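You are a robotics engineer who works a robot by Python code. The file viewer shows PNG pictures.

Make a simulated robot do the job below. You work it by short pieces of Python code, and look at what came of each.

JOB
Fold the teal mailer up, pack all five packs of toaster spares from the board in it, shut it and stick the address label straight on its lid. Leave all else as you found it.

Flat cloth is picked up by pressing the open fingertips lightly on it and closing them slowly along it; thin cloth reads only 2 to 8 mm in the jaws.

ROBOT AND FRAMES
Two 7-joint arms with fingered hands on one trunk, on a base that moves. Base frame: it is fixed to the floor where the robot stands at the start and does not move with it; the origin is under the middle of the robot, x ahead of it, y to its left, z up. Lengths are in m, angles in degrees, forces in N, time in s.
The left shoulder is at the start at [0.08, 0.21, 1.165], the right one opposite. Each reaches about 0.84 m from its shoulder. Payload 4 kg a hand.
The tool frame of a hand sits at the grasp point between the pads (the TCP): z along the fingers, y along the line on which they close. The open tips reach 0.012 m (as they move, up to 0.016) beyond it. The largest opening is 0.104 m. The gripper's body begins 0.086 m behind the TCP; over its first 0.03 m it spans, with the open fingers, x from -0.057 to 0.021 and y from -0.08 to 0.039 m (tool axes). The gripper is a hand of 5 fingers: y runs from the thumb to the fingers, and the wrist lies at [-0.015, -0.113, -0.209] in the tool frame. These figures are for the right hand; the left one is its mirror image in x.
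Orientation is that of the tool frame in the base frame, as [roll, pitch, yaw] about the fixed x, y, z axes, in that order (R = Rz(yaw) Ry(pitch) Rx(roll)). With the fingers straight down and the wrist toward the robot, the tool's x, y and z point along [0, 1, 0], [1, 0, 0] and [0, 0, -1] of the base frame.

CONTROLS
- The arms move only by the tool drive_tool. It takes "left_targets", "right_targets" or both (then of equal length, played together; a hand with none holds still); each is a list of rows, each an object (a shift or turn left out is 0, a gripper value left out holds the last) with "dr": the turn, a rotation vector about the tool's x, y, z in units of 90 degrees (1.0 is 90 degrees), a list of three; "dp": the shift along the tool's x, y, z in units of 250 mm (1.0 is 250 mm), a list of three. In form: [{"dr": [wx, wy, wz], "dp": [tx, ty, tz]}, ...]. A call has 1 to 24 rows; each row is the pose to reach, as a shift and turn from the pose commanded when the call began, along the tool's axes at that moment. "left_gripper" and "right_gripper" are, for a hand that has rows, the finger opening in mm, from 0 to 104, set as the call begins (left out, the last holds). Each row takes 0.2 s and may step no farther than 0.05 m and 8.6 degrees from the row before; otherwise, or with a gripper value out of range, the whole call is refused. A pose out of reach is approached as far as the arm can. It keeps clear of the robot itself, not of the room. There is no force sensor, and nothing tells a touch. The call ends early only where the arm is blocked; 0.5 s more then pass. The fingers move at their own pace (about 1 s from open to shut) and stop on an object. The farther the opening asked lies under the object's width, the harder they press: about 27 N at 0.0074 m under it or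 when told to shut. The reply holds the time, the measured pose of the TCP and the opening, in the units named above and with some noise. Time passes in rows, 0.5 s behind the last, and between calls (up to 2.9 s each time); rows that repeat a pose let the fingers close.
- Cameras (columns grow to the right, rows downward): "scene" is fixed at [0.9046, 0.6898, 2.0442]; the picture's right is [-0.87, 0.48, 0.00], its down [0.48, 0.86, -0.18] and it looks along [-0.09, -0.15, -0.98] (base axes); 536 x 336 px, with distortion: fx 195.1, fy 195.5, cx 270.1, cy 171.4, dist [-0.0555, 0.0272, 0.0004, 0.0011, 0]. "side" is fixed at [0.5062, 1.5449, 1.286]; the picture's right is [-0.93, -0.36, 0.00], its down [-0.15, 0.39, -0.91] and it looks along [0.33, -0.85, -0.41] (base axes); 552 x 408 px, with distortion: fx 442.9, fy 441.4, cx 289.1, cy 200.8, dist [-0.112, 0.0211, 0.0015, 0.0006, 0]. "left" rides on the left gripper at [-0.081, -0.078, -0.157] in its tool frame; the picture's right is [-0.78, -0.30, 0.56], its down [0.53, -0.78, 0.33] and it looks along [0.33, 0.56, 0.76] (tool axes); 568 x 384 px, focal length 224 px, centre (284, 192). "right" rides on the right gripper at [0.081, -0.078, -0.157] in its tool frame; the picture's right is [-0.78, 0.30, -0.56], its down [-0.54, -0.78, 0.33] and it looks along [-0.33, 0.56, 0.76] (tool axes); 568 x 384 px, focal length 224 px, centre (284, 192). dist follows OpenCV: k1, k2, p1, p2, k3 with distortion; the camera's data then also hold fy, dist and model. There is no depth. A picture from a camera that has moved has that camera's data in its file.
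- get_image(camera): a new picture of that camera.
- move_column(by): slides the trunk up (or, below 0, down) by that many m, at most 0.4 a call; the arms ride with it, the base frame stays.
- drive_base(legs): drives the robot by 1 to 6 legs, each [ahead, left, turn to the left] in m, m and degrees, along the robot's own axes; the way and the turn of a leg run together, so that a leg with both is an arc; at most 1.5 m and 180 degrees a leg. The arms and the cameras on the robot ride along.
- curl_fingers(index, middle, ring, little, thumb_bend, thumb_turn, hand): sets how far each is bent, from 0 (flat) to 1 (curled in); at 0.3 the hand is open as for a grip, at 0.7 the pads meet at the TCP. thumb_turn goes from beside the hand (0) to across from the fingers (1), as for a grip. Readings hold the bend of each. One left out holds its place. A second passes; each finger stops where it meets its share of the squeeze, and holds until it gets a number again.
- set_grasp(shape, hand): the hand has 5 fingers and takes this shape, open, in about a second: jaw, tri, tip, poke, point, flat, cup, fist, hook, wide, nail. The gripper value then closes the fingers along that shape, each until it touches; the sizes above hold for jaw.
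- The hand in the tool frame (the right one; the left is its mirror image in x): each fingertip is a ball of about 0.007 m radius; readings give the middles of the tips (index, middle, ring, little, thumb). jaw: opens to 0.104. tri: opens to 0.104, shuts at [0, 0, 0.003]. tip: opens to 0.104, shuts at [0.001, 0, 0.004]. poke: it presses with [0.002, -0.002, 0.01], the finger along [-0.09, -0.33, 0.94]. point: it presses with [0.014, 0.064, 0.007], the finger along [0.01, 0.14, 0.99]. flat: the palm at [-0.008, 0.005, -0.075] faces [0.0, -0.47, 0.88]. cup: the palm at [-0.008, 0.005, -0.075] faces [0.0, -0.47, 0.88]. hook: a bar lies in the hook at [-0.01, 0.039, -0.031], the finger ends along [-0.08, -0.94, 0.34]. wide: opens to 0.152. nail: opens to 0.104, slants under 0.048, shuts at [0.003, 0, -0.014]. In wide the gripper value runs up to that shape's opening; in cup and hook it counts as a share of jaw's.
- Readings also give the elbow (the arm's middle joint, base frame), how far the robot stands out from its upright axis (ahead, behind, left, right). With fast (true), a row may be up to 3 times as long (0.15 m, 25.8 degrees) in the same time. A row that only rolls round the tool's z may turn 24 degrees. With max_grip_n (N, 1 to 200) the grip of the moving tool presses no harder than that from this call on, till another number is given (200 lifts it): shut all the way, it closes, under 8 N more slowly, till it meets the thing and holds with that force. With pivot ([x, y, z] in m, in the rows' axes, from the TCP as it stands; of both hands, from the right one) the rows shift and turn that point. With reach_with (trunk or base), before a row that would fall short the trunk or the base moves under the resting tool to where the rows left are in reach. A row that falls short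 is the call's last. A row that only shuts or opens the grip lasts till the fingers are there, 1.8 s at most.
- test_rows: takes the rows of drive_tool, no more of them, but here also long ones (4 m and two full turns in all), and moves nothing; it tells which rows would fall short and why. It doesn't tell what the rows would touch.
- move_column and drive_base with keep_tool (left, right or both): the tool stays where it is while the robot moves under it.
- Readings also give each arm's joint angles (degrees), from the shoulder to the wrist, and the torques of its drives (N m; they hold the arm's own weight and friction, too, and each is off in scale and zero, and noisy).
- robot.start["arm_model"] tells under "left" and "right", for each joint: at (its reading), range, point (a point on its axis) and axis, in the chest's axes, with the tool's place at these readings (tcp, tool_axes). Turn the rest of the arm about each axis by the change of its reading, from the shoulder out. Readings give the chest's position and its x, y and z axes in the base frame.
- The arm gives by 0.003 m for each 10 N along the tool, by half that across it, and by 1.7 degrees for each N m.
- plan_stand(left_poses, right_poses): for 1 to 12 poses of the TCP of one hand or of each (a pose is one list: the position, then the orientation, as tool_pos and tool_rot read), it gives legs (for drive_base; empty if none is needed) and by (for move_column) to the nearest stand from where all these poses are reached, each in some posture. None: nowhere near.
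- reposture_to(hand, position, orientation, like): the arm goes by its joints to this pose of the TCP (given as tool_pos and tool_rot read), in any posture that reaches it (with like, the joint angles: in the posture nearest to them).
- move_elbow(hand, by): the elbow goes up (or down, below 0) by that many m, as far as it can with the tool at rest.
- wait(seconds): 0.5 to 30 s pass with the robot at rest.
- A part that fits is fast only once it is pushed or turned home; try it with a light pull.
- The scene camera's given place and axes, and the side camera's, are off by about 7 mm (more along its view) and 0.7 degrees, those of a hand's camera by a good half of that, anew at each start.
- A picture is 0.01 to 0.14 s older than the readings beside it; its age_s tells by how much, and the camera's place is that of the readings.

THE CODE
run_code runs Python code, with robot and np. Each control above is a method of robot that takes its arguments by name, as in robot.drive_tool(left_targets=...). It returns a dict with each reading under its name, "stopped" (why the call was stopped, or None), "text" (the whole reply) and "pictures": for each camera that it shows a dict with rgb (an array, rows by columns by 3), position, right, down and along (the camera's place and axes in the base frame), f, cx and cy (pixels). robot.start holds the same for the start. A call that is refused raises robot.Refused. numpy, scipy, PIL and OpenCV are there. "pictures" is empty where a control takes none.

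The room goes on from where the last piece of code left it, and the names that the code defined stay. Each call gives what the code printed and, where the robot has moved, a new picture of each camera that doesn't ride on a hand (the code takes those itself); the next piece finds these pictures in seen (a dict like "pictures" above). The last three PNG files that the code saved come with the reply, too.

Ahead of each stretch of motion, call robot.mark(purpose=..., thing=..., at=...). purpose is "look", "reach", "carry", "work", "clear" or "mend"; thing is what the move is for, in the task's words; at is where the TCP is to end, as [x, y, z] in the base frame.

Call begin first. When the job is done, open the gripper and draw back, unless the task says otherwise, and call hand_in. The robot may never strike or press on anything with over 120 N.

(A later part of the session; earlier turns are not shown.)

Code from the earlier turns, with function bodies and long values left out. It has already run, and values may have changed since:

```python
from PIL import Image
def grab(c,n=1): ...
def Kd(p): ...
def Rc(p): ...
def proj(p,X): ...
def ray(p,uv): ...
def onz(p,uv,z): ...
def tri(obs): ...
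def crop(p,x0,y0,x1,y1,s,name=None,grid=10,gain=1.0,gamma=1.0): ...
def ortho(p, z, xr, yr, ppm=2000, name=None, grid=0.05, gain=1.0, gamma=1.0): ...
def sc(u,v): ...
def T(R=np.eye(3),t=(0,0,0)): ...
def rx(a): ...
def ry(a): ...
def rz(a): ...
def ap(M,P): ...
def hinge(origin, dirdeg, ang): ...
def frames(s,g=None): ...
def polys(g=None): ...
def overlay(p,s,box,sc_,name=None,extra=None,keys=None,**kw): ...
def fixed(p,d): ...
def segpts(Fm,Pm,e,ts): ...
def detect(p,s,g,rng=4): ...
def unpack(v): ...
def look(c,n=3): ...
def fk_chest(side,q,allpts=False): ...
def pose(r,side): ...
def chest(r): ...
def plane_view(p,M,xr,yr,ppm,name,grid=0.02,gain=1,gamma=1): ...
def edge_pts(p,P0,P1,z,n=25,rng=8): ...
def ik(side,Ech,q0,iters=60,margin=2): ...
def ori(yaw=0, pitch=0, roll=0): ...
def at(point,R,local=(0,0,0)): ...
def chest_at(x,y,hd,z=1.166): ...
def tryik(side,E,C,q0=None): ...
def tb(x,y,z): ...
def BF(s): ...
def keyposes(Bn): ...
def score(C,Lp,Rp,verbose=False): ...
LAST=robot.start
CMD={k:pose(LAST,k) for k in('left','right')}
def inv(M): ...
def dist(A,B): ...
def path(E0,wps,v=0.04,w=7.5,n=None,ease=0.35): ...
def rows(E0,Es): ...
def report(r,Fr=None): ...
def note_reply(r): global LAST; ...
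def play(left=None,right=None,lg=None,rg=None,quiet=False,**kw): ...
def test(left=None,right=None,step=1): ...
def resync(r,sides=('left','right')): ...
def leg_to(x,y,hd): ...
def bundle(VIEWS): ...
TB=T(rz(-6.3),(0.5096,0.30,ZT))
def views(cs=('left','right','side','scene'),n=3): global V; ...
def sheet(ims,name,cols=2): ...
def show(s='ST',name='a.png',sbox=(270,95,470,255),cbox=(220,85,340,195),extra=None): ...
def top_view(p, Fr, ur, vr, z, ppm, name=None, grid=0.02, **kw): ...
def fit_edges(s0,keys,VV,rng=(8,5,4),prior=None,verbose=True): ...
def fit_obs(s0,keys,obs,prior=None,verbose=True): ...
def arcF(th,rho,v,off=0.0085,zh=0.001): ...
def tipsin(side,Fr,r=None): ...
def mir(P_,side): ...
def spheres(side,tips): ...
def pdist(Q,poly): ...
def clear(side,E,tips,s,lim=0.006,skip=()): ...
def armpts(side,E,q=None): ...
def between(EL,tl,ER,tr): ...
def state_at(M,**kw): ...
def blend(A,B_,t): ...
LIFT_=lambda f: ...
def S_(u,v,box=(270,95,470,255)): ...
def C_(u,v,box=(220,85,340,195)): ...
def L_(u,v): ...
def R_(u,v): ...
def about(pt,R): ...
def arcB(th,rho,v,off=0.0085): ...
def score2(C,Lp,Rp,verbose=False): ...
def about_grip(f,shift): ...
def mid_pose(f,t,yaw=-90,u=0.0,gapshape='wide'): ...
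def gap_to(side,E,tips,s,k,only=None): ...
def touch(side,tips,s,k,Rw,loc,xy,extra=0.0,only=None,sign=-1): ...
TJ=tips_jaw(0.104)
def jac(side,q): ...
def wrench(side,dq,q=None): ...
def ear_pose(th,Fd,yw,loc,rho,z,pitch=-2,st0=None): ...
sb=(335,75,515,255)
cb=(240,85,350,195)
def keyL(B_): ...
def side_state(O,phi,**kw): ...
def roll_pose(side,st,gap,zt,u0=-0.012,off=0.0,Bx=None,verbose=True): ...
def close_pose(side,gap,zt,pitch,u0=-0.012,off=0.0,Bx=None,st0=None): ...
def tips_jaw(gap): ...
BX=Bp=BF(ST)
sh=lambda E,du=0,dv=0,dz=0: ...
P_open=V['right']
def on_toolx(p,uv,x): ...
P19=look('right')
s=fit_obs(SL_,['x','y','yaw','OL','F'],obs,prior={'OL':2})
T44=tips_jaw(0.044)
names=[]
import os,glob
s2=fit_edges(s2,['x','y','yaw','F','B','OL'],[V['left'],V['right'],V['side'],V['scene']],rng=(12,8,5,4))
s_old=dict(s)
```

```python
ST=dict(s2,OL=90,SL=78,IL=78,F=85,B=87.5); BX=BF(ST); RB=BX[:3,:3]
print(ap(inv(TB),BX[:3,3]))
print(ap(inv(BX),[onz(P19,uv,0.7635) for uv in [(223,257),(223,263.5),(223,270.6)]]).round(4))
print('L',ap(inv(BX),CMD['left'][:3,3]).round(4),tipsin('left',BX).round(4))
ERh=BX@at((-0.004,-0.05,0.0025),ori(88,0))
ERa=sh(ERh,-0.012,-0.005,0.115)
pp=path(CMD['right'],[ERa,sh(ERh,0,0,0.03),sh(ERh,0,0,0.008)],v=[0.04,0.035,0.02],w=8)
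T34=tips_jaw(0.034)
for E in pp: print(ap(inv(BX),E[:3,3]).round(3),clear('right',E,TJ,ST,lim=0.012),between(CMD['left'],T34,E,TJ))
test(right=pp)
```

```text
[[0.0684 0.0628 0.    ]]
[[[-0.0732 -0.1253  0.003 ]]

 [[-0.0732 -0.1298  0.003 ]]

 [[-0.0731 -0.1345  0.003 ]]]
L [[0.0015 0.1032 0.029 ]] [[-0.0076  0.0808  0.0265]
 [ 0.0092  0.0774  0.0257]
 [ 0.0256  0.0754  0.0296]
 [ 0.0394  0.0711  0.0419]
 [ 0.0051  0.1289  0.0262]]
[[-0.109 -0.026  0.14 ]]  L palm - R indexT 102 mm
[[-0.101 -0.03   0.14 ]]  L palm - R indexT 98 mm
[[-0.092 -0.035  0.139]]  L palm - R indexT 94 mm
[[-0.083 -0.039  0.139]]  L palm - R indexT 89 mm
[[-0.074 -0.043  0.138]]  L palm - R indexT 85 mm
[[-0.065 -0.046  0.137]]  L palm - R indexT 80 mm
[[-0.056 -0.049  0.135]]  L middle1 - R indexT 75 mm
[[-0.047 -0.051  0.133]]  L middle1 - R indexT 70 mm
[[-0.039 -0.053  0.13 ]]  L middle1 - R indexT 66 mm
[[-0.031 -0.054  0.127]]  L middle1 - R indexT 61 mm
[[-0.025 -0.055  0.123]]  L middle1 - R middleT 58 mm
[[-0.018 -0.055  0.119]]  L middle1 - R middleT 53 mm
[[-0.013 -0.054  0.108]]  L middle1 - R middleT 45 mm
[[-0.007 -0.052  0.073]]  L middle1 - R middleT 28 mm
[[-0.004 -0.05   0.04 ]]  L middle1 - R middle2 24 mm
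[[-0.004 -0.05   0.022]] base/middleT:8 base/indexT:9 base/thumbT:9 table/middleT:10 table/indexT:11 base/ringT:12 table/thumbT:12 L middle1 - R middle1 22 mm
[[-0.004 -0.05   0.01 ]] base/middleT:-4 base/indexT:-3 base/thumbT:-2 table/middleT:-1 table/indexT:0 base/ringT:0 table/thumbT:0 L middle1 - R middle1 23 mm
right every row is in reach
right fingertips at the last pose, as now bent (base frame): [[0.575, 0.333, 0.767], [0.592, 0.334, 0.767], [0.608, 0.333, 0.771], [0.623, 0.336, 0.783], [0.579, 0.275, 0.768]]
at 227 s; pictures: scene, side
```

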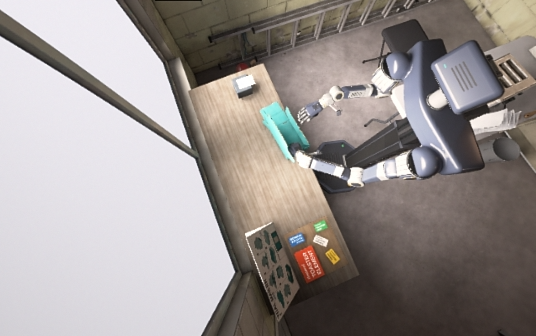

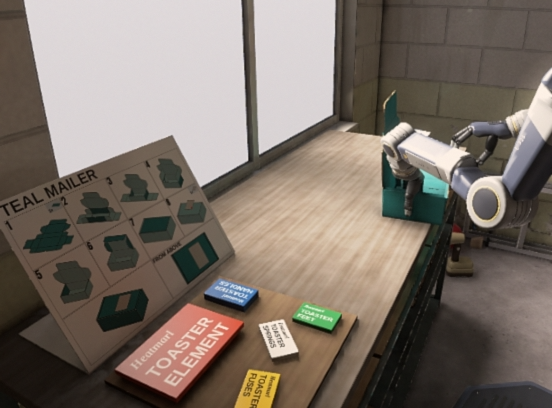

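```python
pp=path(CMD['right'],[ERa,sh(ERh,0,0,0.03),ERh],v=[0.04,0.035,0.012],w=8)
robot.mark(purpose='reach',thing='floor of the mailer (hold it down)',at=ERh[:3,3].tolist())
r=play(right=pp,rg=104)
print(tipsin('right',BX).round(4))
views(n=6)
show(ST,'b.png',sb,cb)
crop(V['right'],200,0,380,140,7,'a.png',gain=2,gamma=0.8)
```

```text
reply: ["right joints allow a turn about the tool's z of: [250.0, -20.0]"]
left pos [0.0011 0.1039 0.0288] lag mm [-0.4  0.8 -0.2] deg 0.2 gap 0.0269 q [-8, 24, -17, 68, 38, -70, -59] tq [-0.83, 9.48, 1.41, 5.15, 0.58, 0.06, -0.15]
right pos [-0.004  -0.0506  0.0113] lag mm [ 0.  -0.6  8.8] deg 1.7 gap 0.0981 q [19, 49, -38, 29, 65, -89, -116] tq [-2.24, 6.81, -0.38, 1.21, -0.93, 1.93, 0.06]
t 233.6 stopped None
[[-0.0084  0.0054  0.0089]
 [ 0.0082  0.0086  0.0103]
 [ 0.025   0.0068  0.0135]
 [ 0.0407  0.0044  0.0325]
 [-0.0058 -0.1108  0.0092]]
at 234 s; pictures: scene, side, b.png, a.png
```

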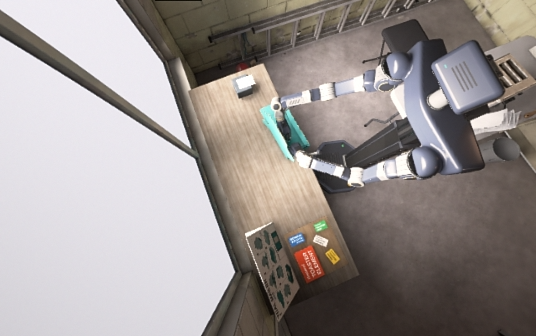

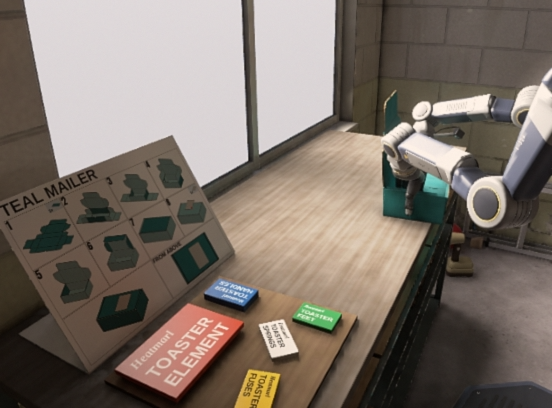

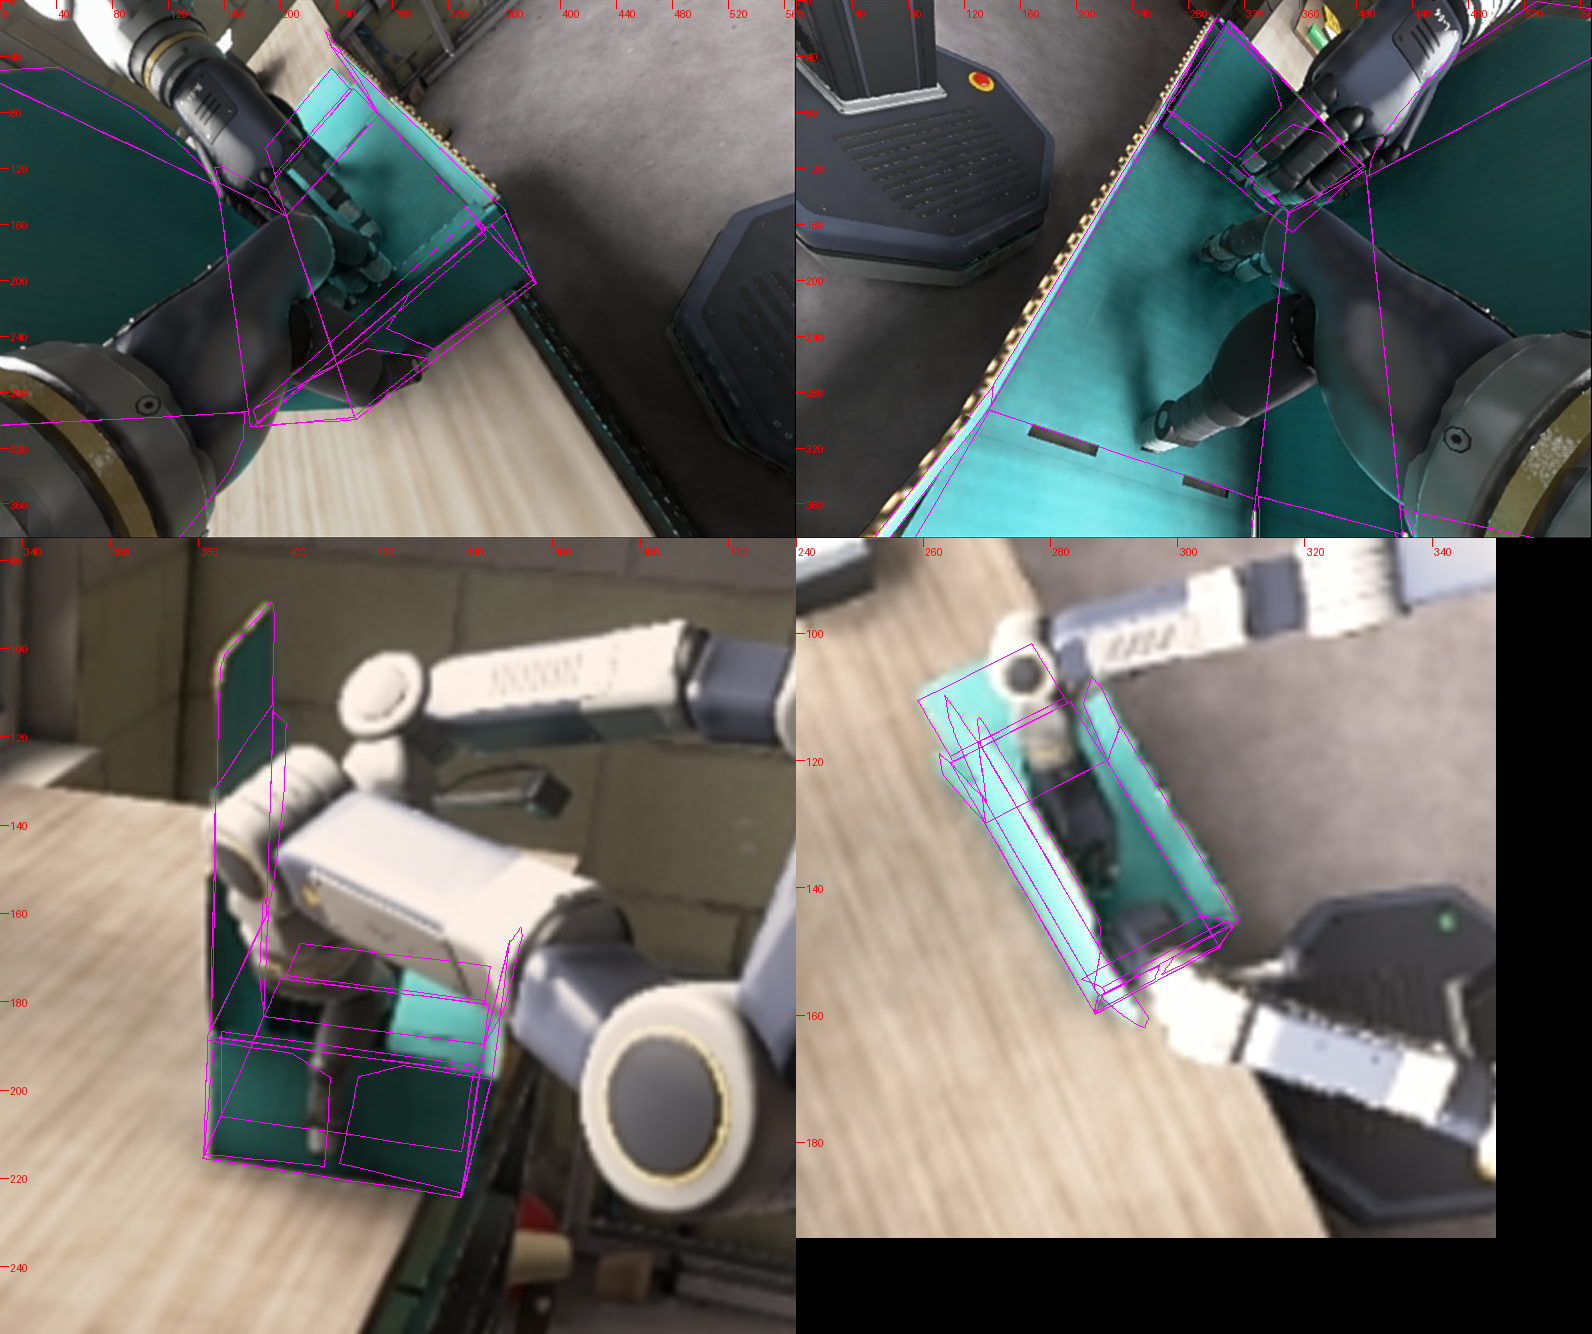

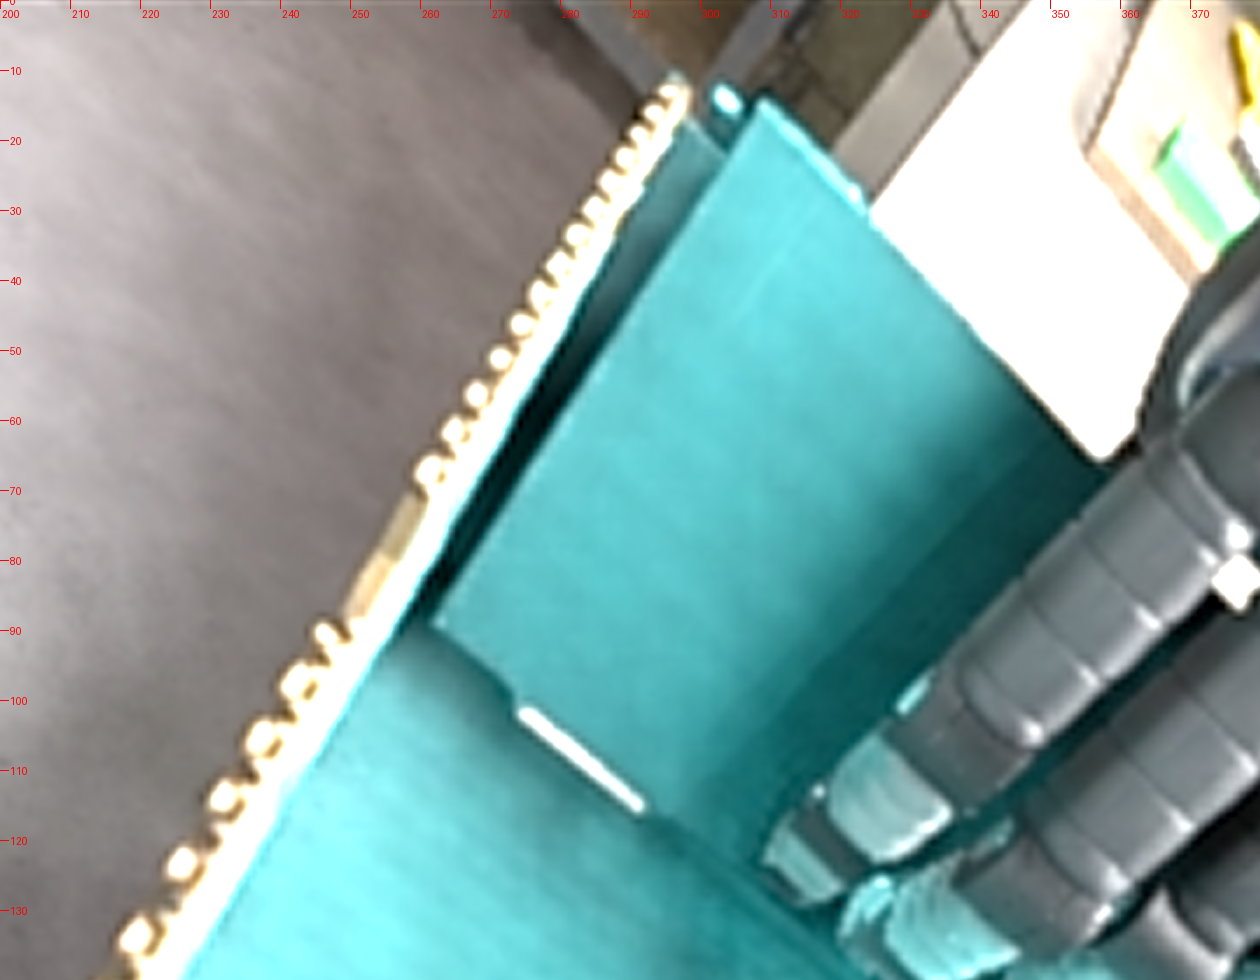

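```python
print(tipsin('left',BX).round(4), LAST['left_bend'])
s3=dict(ST,y=ST['y']-0.008)
s3=fit_edges(s3,['x','y','yaw','F','B'],[V['left'],V['right'],V['side'],V['scene']],rng=(8,5,4))
B3=BF(s3)
print(ap(inv(B3),np.array([onz(V['right'],uv,0.7635) for uv in [(168,304),(165,310),(216,319),(214,326),(277,340),(276,347),(308,350),(307,356)]]).reshape(-1,3)).round(4))
sheet([crop(V['right'],150,285,330,375,8),overlay(V['right'],s3,(230,0,400,170),5,gain=2,gamma=0.8),overlay(V['left'],s3,(220,130,390,300),5,gain=2,gamma=0.8)][:1],'a.png')
sheet([overlay(V['right'],s3,(230,0,400,170),5,gain=2,gamma=0.8),overlay(V['left'],s3,(220,130,390,300),5,gain=2,gamma=0.8)],'b.png')
```

```text
[[-0.0079  0.0837  0.0242]
 [ 0.009   0.0825  0.0243]
 [ 0.0261  0.0836  0.0289]
 [ 0.0396  0.0799  0.0408]
 [ 0.0045  0.1249  0.0251]] [0.59, 0.6, 0.63, 0.64, 0.61, 1.0]
[16, 10, 2, 20] x 0.5828(0.0004) y 0.3478(0.0002) yaw 0.05761(0.1) F 86.05(0.3) B 87.21(0.2)
[[-0.0569 -0.1152  0.003 ]
 [-0.0569 -0.1185  0.003 ]
 [-0.0253 -0.1147  0.003 ]
 [-0.0249 -0.1186  0.003 ]
 [ 0.0243 -0.1149  0.003 ]
 [ 0.0248 -0.1191  0.003 ]
 [ 0.0545 -0.1147  0.003 ]
 [ 0.0545 -0.1186  0.003 ]]
at 234 s; pictures: a.png, b.png
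```

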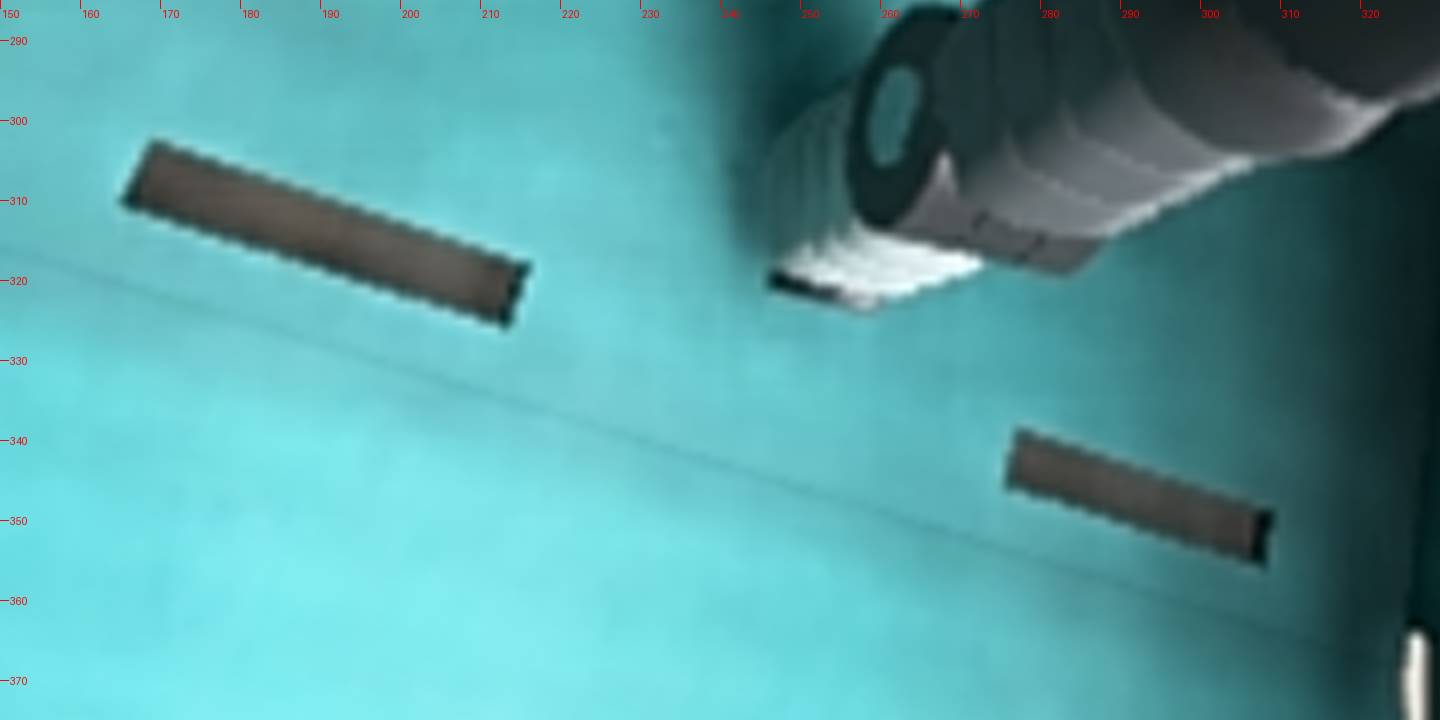

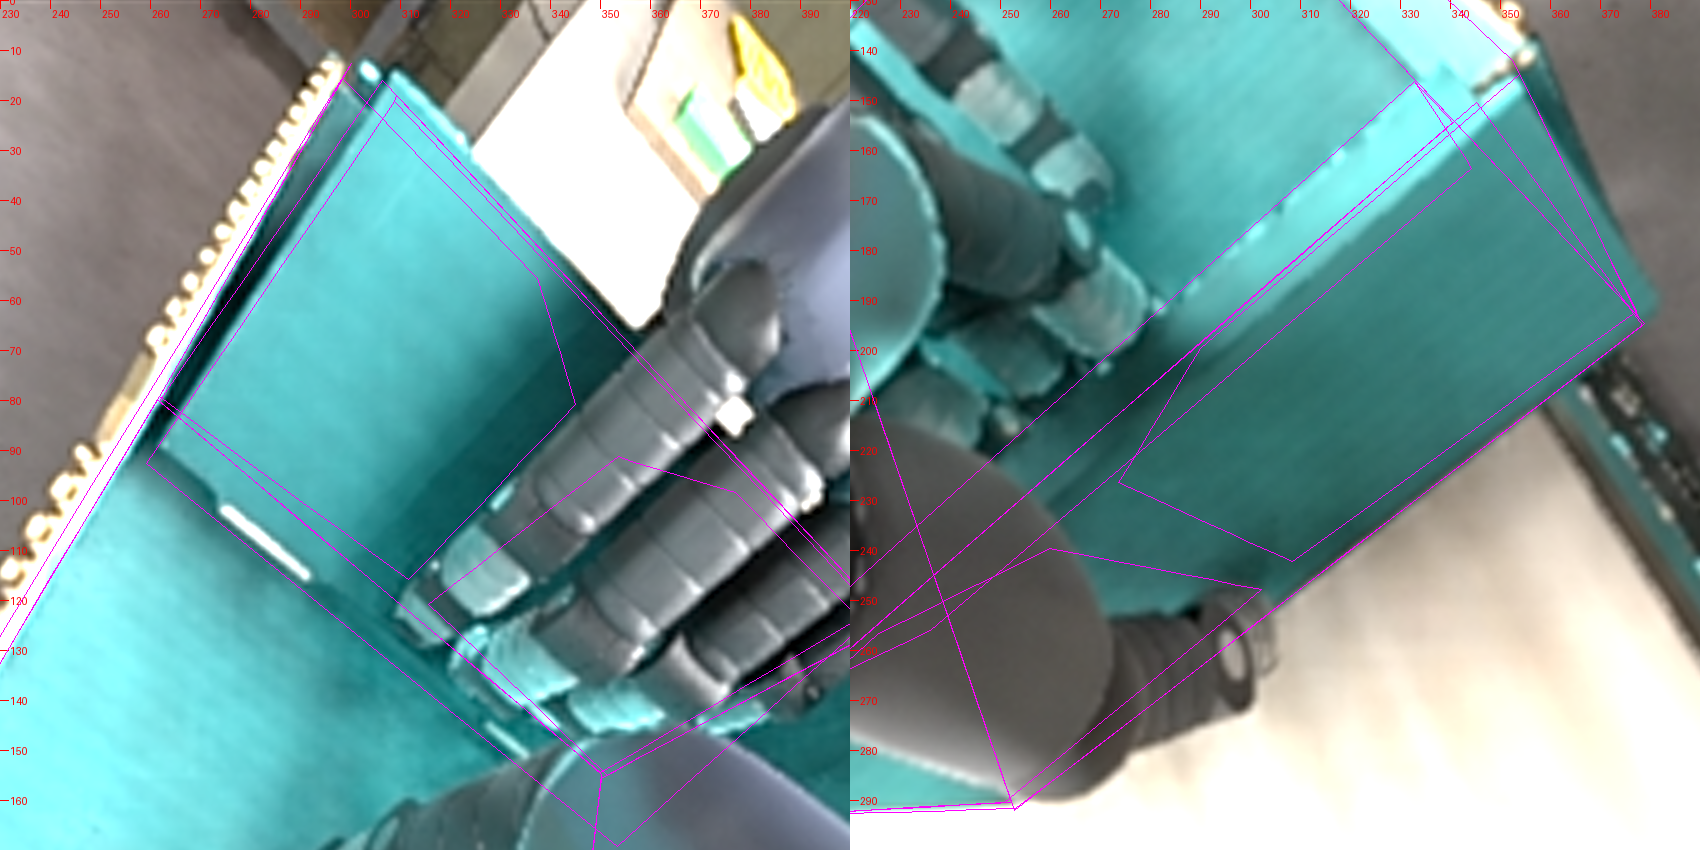

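```python
ST=dict(s3); BX=BF(ST); RB=BX[:3,:3]
def Lp(vt,z,pitch=0,u=-0.008,gap=0.044): # middle tip centre at v=vt
    return BX@at((u+0.011,vt,z),ori(-90,pitch),mir(tips_jaw(gap)[1],'left'))
E1=Lp(0.1047,0.024)
for E in (Lp(0.095,0.024),E1,Lp(0.110,0.020),Lp(0.110,0.012)): print(ap(inv(BX),E[:3,3]).round(4),clear('left',E,T44,dict(ST,SL=90,IL=90),lim=0.02))
tqL0=np.array(LAST['left_joint torques'])
robot.mark(purpose='work',thing='left inner wall of the mailer',at=E1[:3,3].tolist())
r=play(left=path(CMD['left'],[Lp(0.094,0.024),E1],v=[0.005,0.004],w=4),lg=44)
print(tipsin('left',BX).round(4))
TABS=[]
def tabview(box=(255,70,345,150),sc=8):
    p=look('right',8); TABS.append(p)
    sheet([crop(q,*box,sc,gain=1.7,gamma=0.8) for q in TABS[-4:]],'a.png')
TABS.append(V['right']); tabview()
```

```text
[[-0.008  0.124  0.028]] SL/little1:9 IL/little1:9 IL/indexT:11 IL/middleT:11 IL/littleT:12 IL/ringT:12 IL/little2:13
[[-0.008   0.1337  0.028 ]] SL/little1:0 IL/little1:0 IL/indexT:1 IL/middleT:1 IL/littleT:2 IL/ringT:2 IL/little2:3
[[-0.008  0.139  0.024]] SL/little1:-7 IL/little1:-7 IL/middleT:-4 IL/indexT:-4 IL/littleT:-3 IL/ringT:-3 IL/little2:-2
[[-0.008  0.139  0.016]] SL/little1:-7 IL/little1:-7 SL/index1:-5 IL/index1:-5 OL/little1:-4 IL/middleT:-4 IL/indexT:-4
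reply: ["left joints allow a turn about the tool's z of: [110.0, -200.0]"]
left pos [-0.0095  0.1333  0.0285] lag mm [-1.5 -0.4  0.5] deg 0.3 gap 0.0446 q [-7, 17, -16, 77, 32, -68, -51] tq [0.3, 8.5, 1.77, 5.4, 0.18, 0.37, -0.24]
right pos [-0.0019 -0.0438  0.0115] lag mm [ 0.3 -1.   9. ] deg 1.4 gap 0.0962 q [19, 49, -38, 29, 65, -89, -117] tq [-1.29, 5.6, -0.52, 1.32, -0.81, 1.82, 0.08]
t 235.5 stopped None
[[-0.0147  0.1041  0.0239]
 [ 0.0016  0.1032  0.0242]
 [ 0.0174  0.1038  0.0277]
 [ 0.0327  0.1025  0.0404]
 [-0.0085  0.1636  0.0251]]
at 236 s; pictures: scene, side, a.png
```

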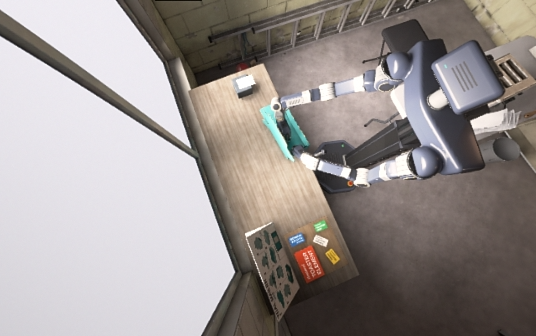

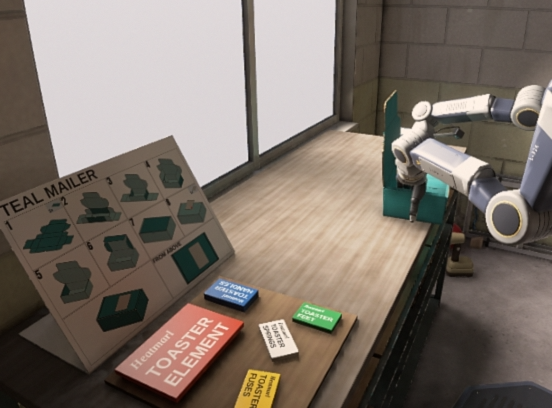

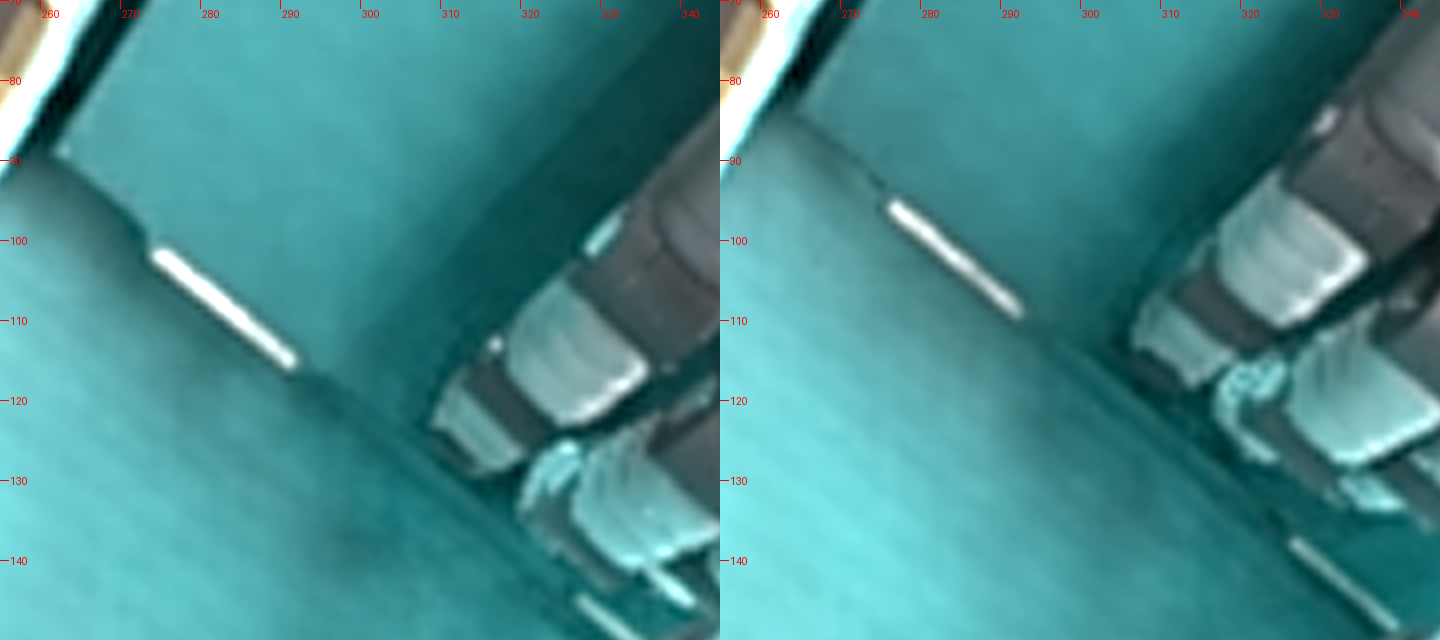

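```python
E2=Lp(0.1085,0.022,-6)
robot.mark(purpose='work',thing='left inner wall of the mailer',at=E2[:3,3].tolist())
r=play(left=path(CMD['left'],[E2],n=4))
print(tipsin('left',BX).round(4))
tabview()
```

```text
reply: ["left joints allow a turn about the tool's z of: [90.0, -170.0]"]
left pos [-0.0078  0.1364  0.0299] lag mm [ 0.2 -0.6  0.9] deg 0.3 gap 0.044 q [-8, 19, -17, 76, 28, -72, -46] tq [0.36, 7.69, 1.77, 5.22, -0.04, -0.28, -0.17]
right pos [ 0.0007 -0.042   0.0108] lag mm [2.9 0.8 8.3] deg 1.3 gap 0.1 q [19, 49, -38, 29, 64, -89, -116] tq [-0.6, 6.48, -0.39, 0.81, -1.38, 1.94, 0.01]
t 236.8 stopped None
[[-0.0139  0.1079  0.0231]
 [ 0.0021  0.1079  0.0224]
 [ 0.019   0.1072  0.0261]
 [ 0.0345  0.1046  0.0385]
 [-0.0068  0.1669  0.0294]]
at 237 s; pictures: scene, side, a.png
```

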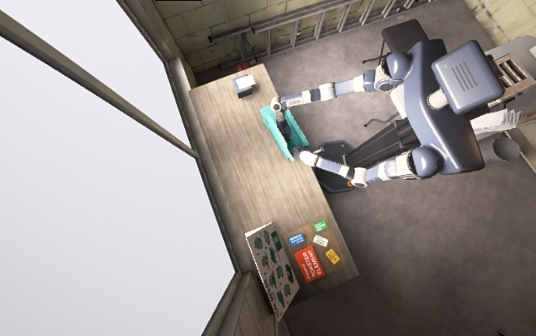

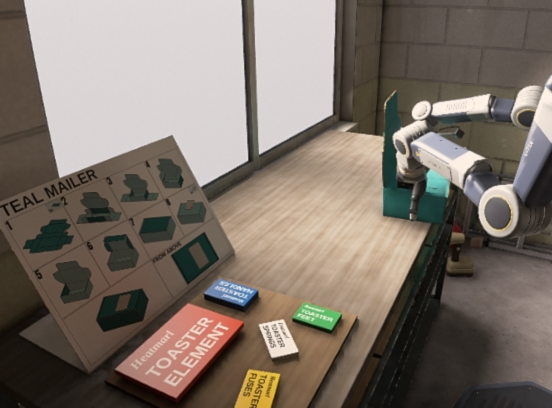

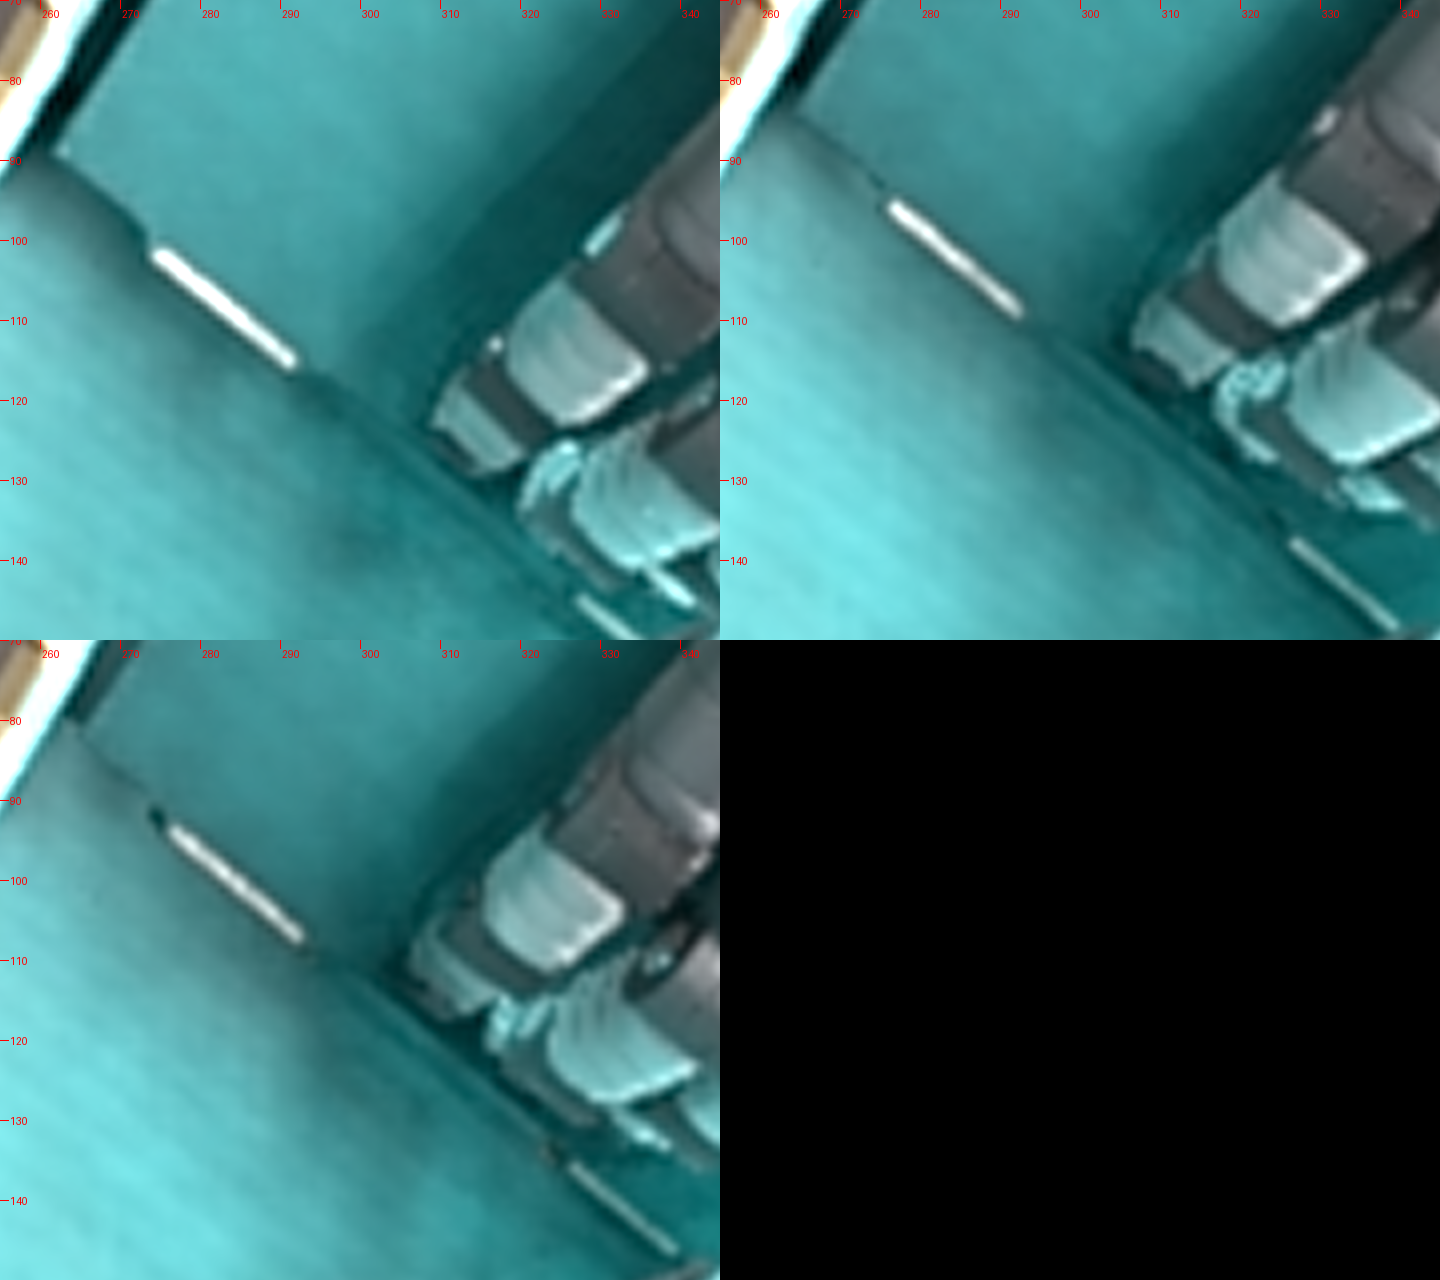

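```python
from scipy.ndimage import map_coordinates
def lin(p): return (p['rgb'].astype(float)/255)**2.2
def tabmeas(p,Bf=None,name=None):
    Bf=BX if Bf is None else Bf
    us=np.arange(-0.078,0.0,0.00025); zs=np.arange(0.016,-0.012,-0.00025)
    U,Z=np.meshgrid(us,zs); W=ap(Bf,np.c_[U.ravel(),np.full(U.size,0.115),Z.ravel()]); uv=proj(p,W)
    I=lin(p); im=np.stack([map_coordinates(I[...,c],[uv[:,1]-0.5,uv[:,0]-0.5],order=3).reshape(U.shape) for c in range(3)],-1)
    ex=im[...,0]-im[...,1]*np.median(im[...,0]/im[...,1])
    col=ex.clip(0).sum(0); k=np.convolve(col,np.ones(60)/60,'same').argmax(); pr=ex[:,k-30:k+30].mean(1); j=pr.argmax()
    sl=slice(max(j-14,0),j+15); g=im[max(j-24,0):j-14,k-30:k+30,1].mean()
    zc=(pr[sl].clip(0)*zs[sl]).sum()/pr[sl].clip(0).sum()
    print('tab u %.4f z %.4f  amount %.2f  peak %.2f'%(us[k],zc,pr[sl].sum()*0.25/g,pr[j]/g))
    return Image.fromarray(((im/im[...,1].mean()*0.33).clip(0,1)**(1/2.2)*255).astype(np.uint8)).resize((len(us)*4,len(zs)*4),Image.BICUBIC)
sheet([tabmeas(p) for p in TABS],'a.png',1)
```

```text
tab u -0.0705 z -0.0101  amount 1.81  peak 0.51
tab u -0.0705 z -0.0100  amount 1.42  peak 0.39
tab u -0.0705 z -0.0095  amount 1.51  peak 0.33
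at 237 s; pictures: a.png
```

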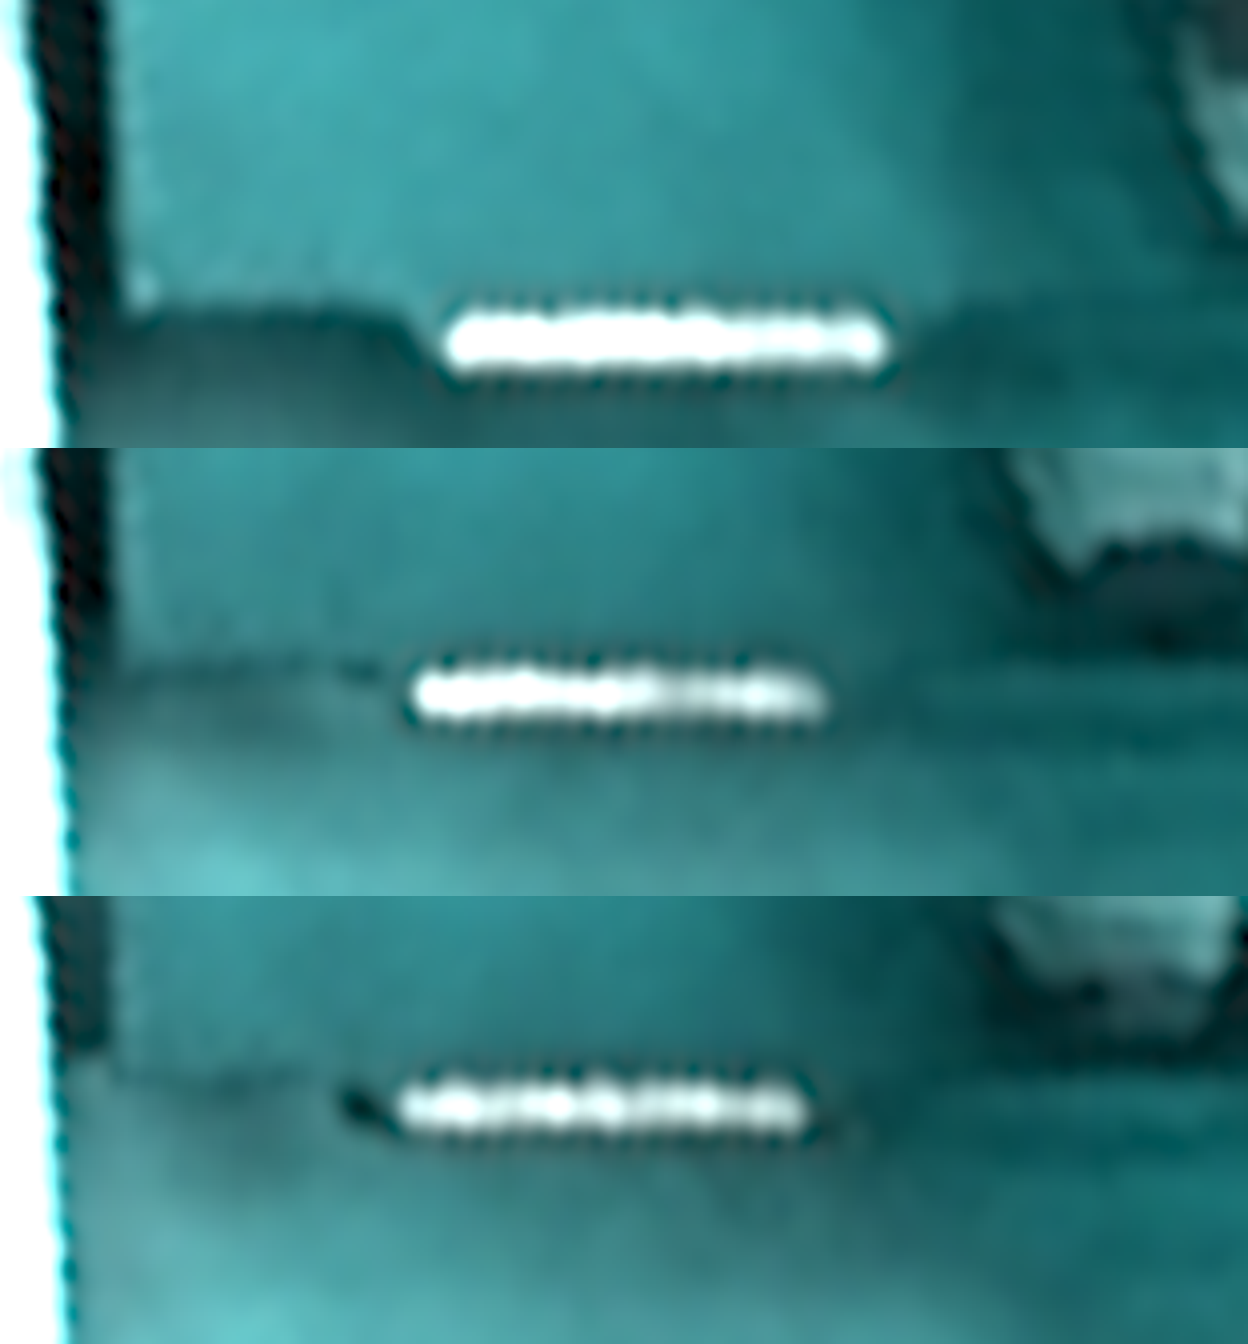

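```python
def tabmeas(p,Bf=None,name=None):
    Bf=BX if Bf is None else Bf
    us=np.arange(-0.066,-0.01,0.00025); zs=np.arange(0.012,-0.012,-0.00025)
    U,Z=np.meshgrid(us,zs); W=ap(Bf,np.c_[U.ravel(),np.full(U.size,0.115),Z.ravel()]); uv=proj(p,W)
    I=lin(p); im=np.stack([map_coordinates(I[...,c],[uv[:,1]-0.5,uv[:,0]-0.5],order=3).reshape(U.shape) for c in range(3)],-1)
    ex=im[...,0]-im[...,1]*np.median(im[...,0]/im[...,1])
    col=ex.clip(0).sum(0); k=np.convolve(col,np.ones(90)/90,'same').argmax(); pr=ex[:,k-30:k+30].mean(1); j=pr.argmax()
    sl=slice(max(j-14,0),j+15); g=im[max(j-24,0):j-14,k-30:k+30,1].mean()
    zc=(pr[sl].clip(0)*zs[sl]).sum()/pr[sl].clip(0).sum()
    print('tab u %.4f z %.4f  amount %.2f  peak %.2f'%(us[k],zc,pr[sl].sum()*0.25/g,pr[j]/g))
    return Image.fromarray(((im/im[...,1].mean()*0.2).clip(0,1)**(1/2.2)*255).astype(np.uint8)).resize((len(us)*3,len(zs)*3),Image.BICUBIC)
E3=Lp(0.1110,0.020,-6)
robot.mark(purpose='work',thing='left inner wall of the mailer',at=E3[:3,3].tolist())
r=play(left=path(CMD['left'],[E3],n=4))
print(tipsin('left',BX).round(4))
tabview(); sheet([tabmeas(p) for p in TABS],'b.png',2)
```

```text
reply: ["left joints allow a turn about the tool's z of: [90.0, -170.0]"]
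left pos [-0.0078  0.1371  0.0286] lag mm [ 0.2 -2.4  1.6] deg 0.4 gap 0.0444 q [-8, 19, -17, 76, 28, -72, -46] tq [1.2, 7.34, 2.23, 4.74, -0.54, -0.33, -0.22]
right pos [ 0.0007 -0.0421  0.0108] lag mm [2.9 0.7 8.3] deg 1.3 gap 0.1 q [19, 49, -38, 29, 64, -89, -116] tq [-0.65, 6.9, -0.59, 0.56, -1.51, 1.78, 0.04]
t 238.1 stopped None
[[-0.0139  0.1086  0.0219]
 [ 0.0032  0.1085  0.0222]
 [ 0.0201  0.1073  0.0261]
 [ 0.0345  0.1053  0.0372]
 [-0.0068  0.1676  0.0281]]
tab u -0.0382 z -0.0050  amount 11.23  peak 5.02
tab u -0.0405 z 0.0008  amount 8.22  peak 4.00
tab u -0.0412 z 0.0030  amount 7.20  peak 3.60
tab u -0.0407 z 0.0038  amount 7.34  peak 3.70
at 238 s; pictures: scene, side, a.png, b.png
```

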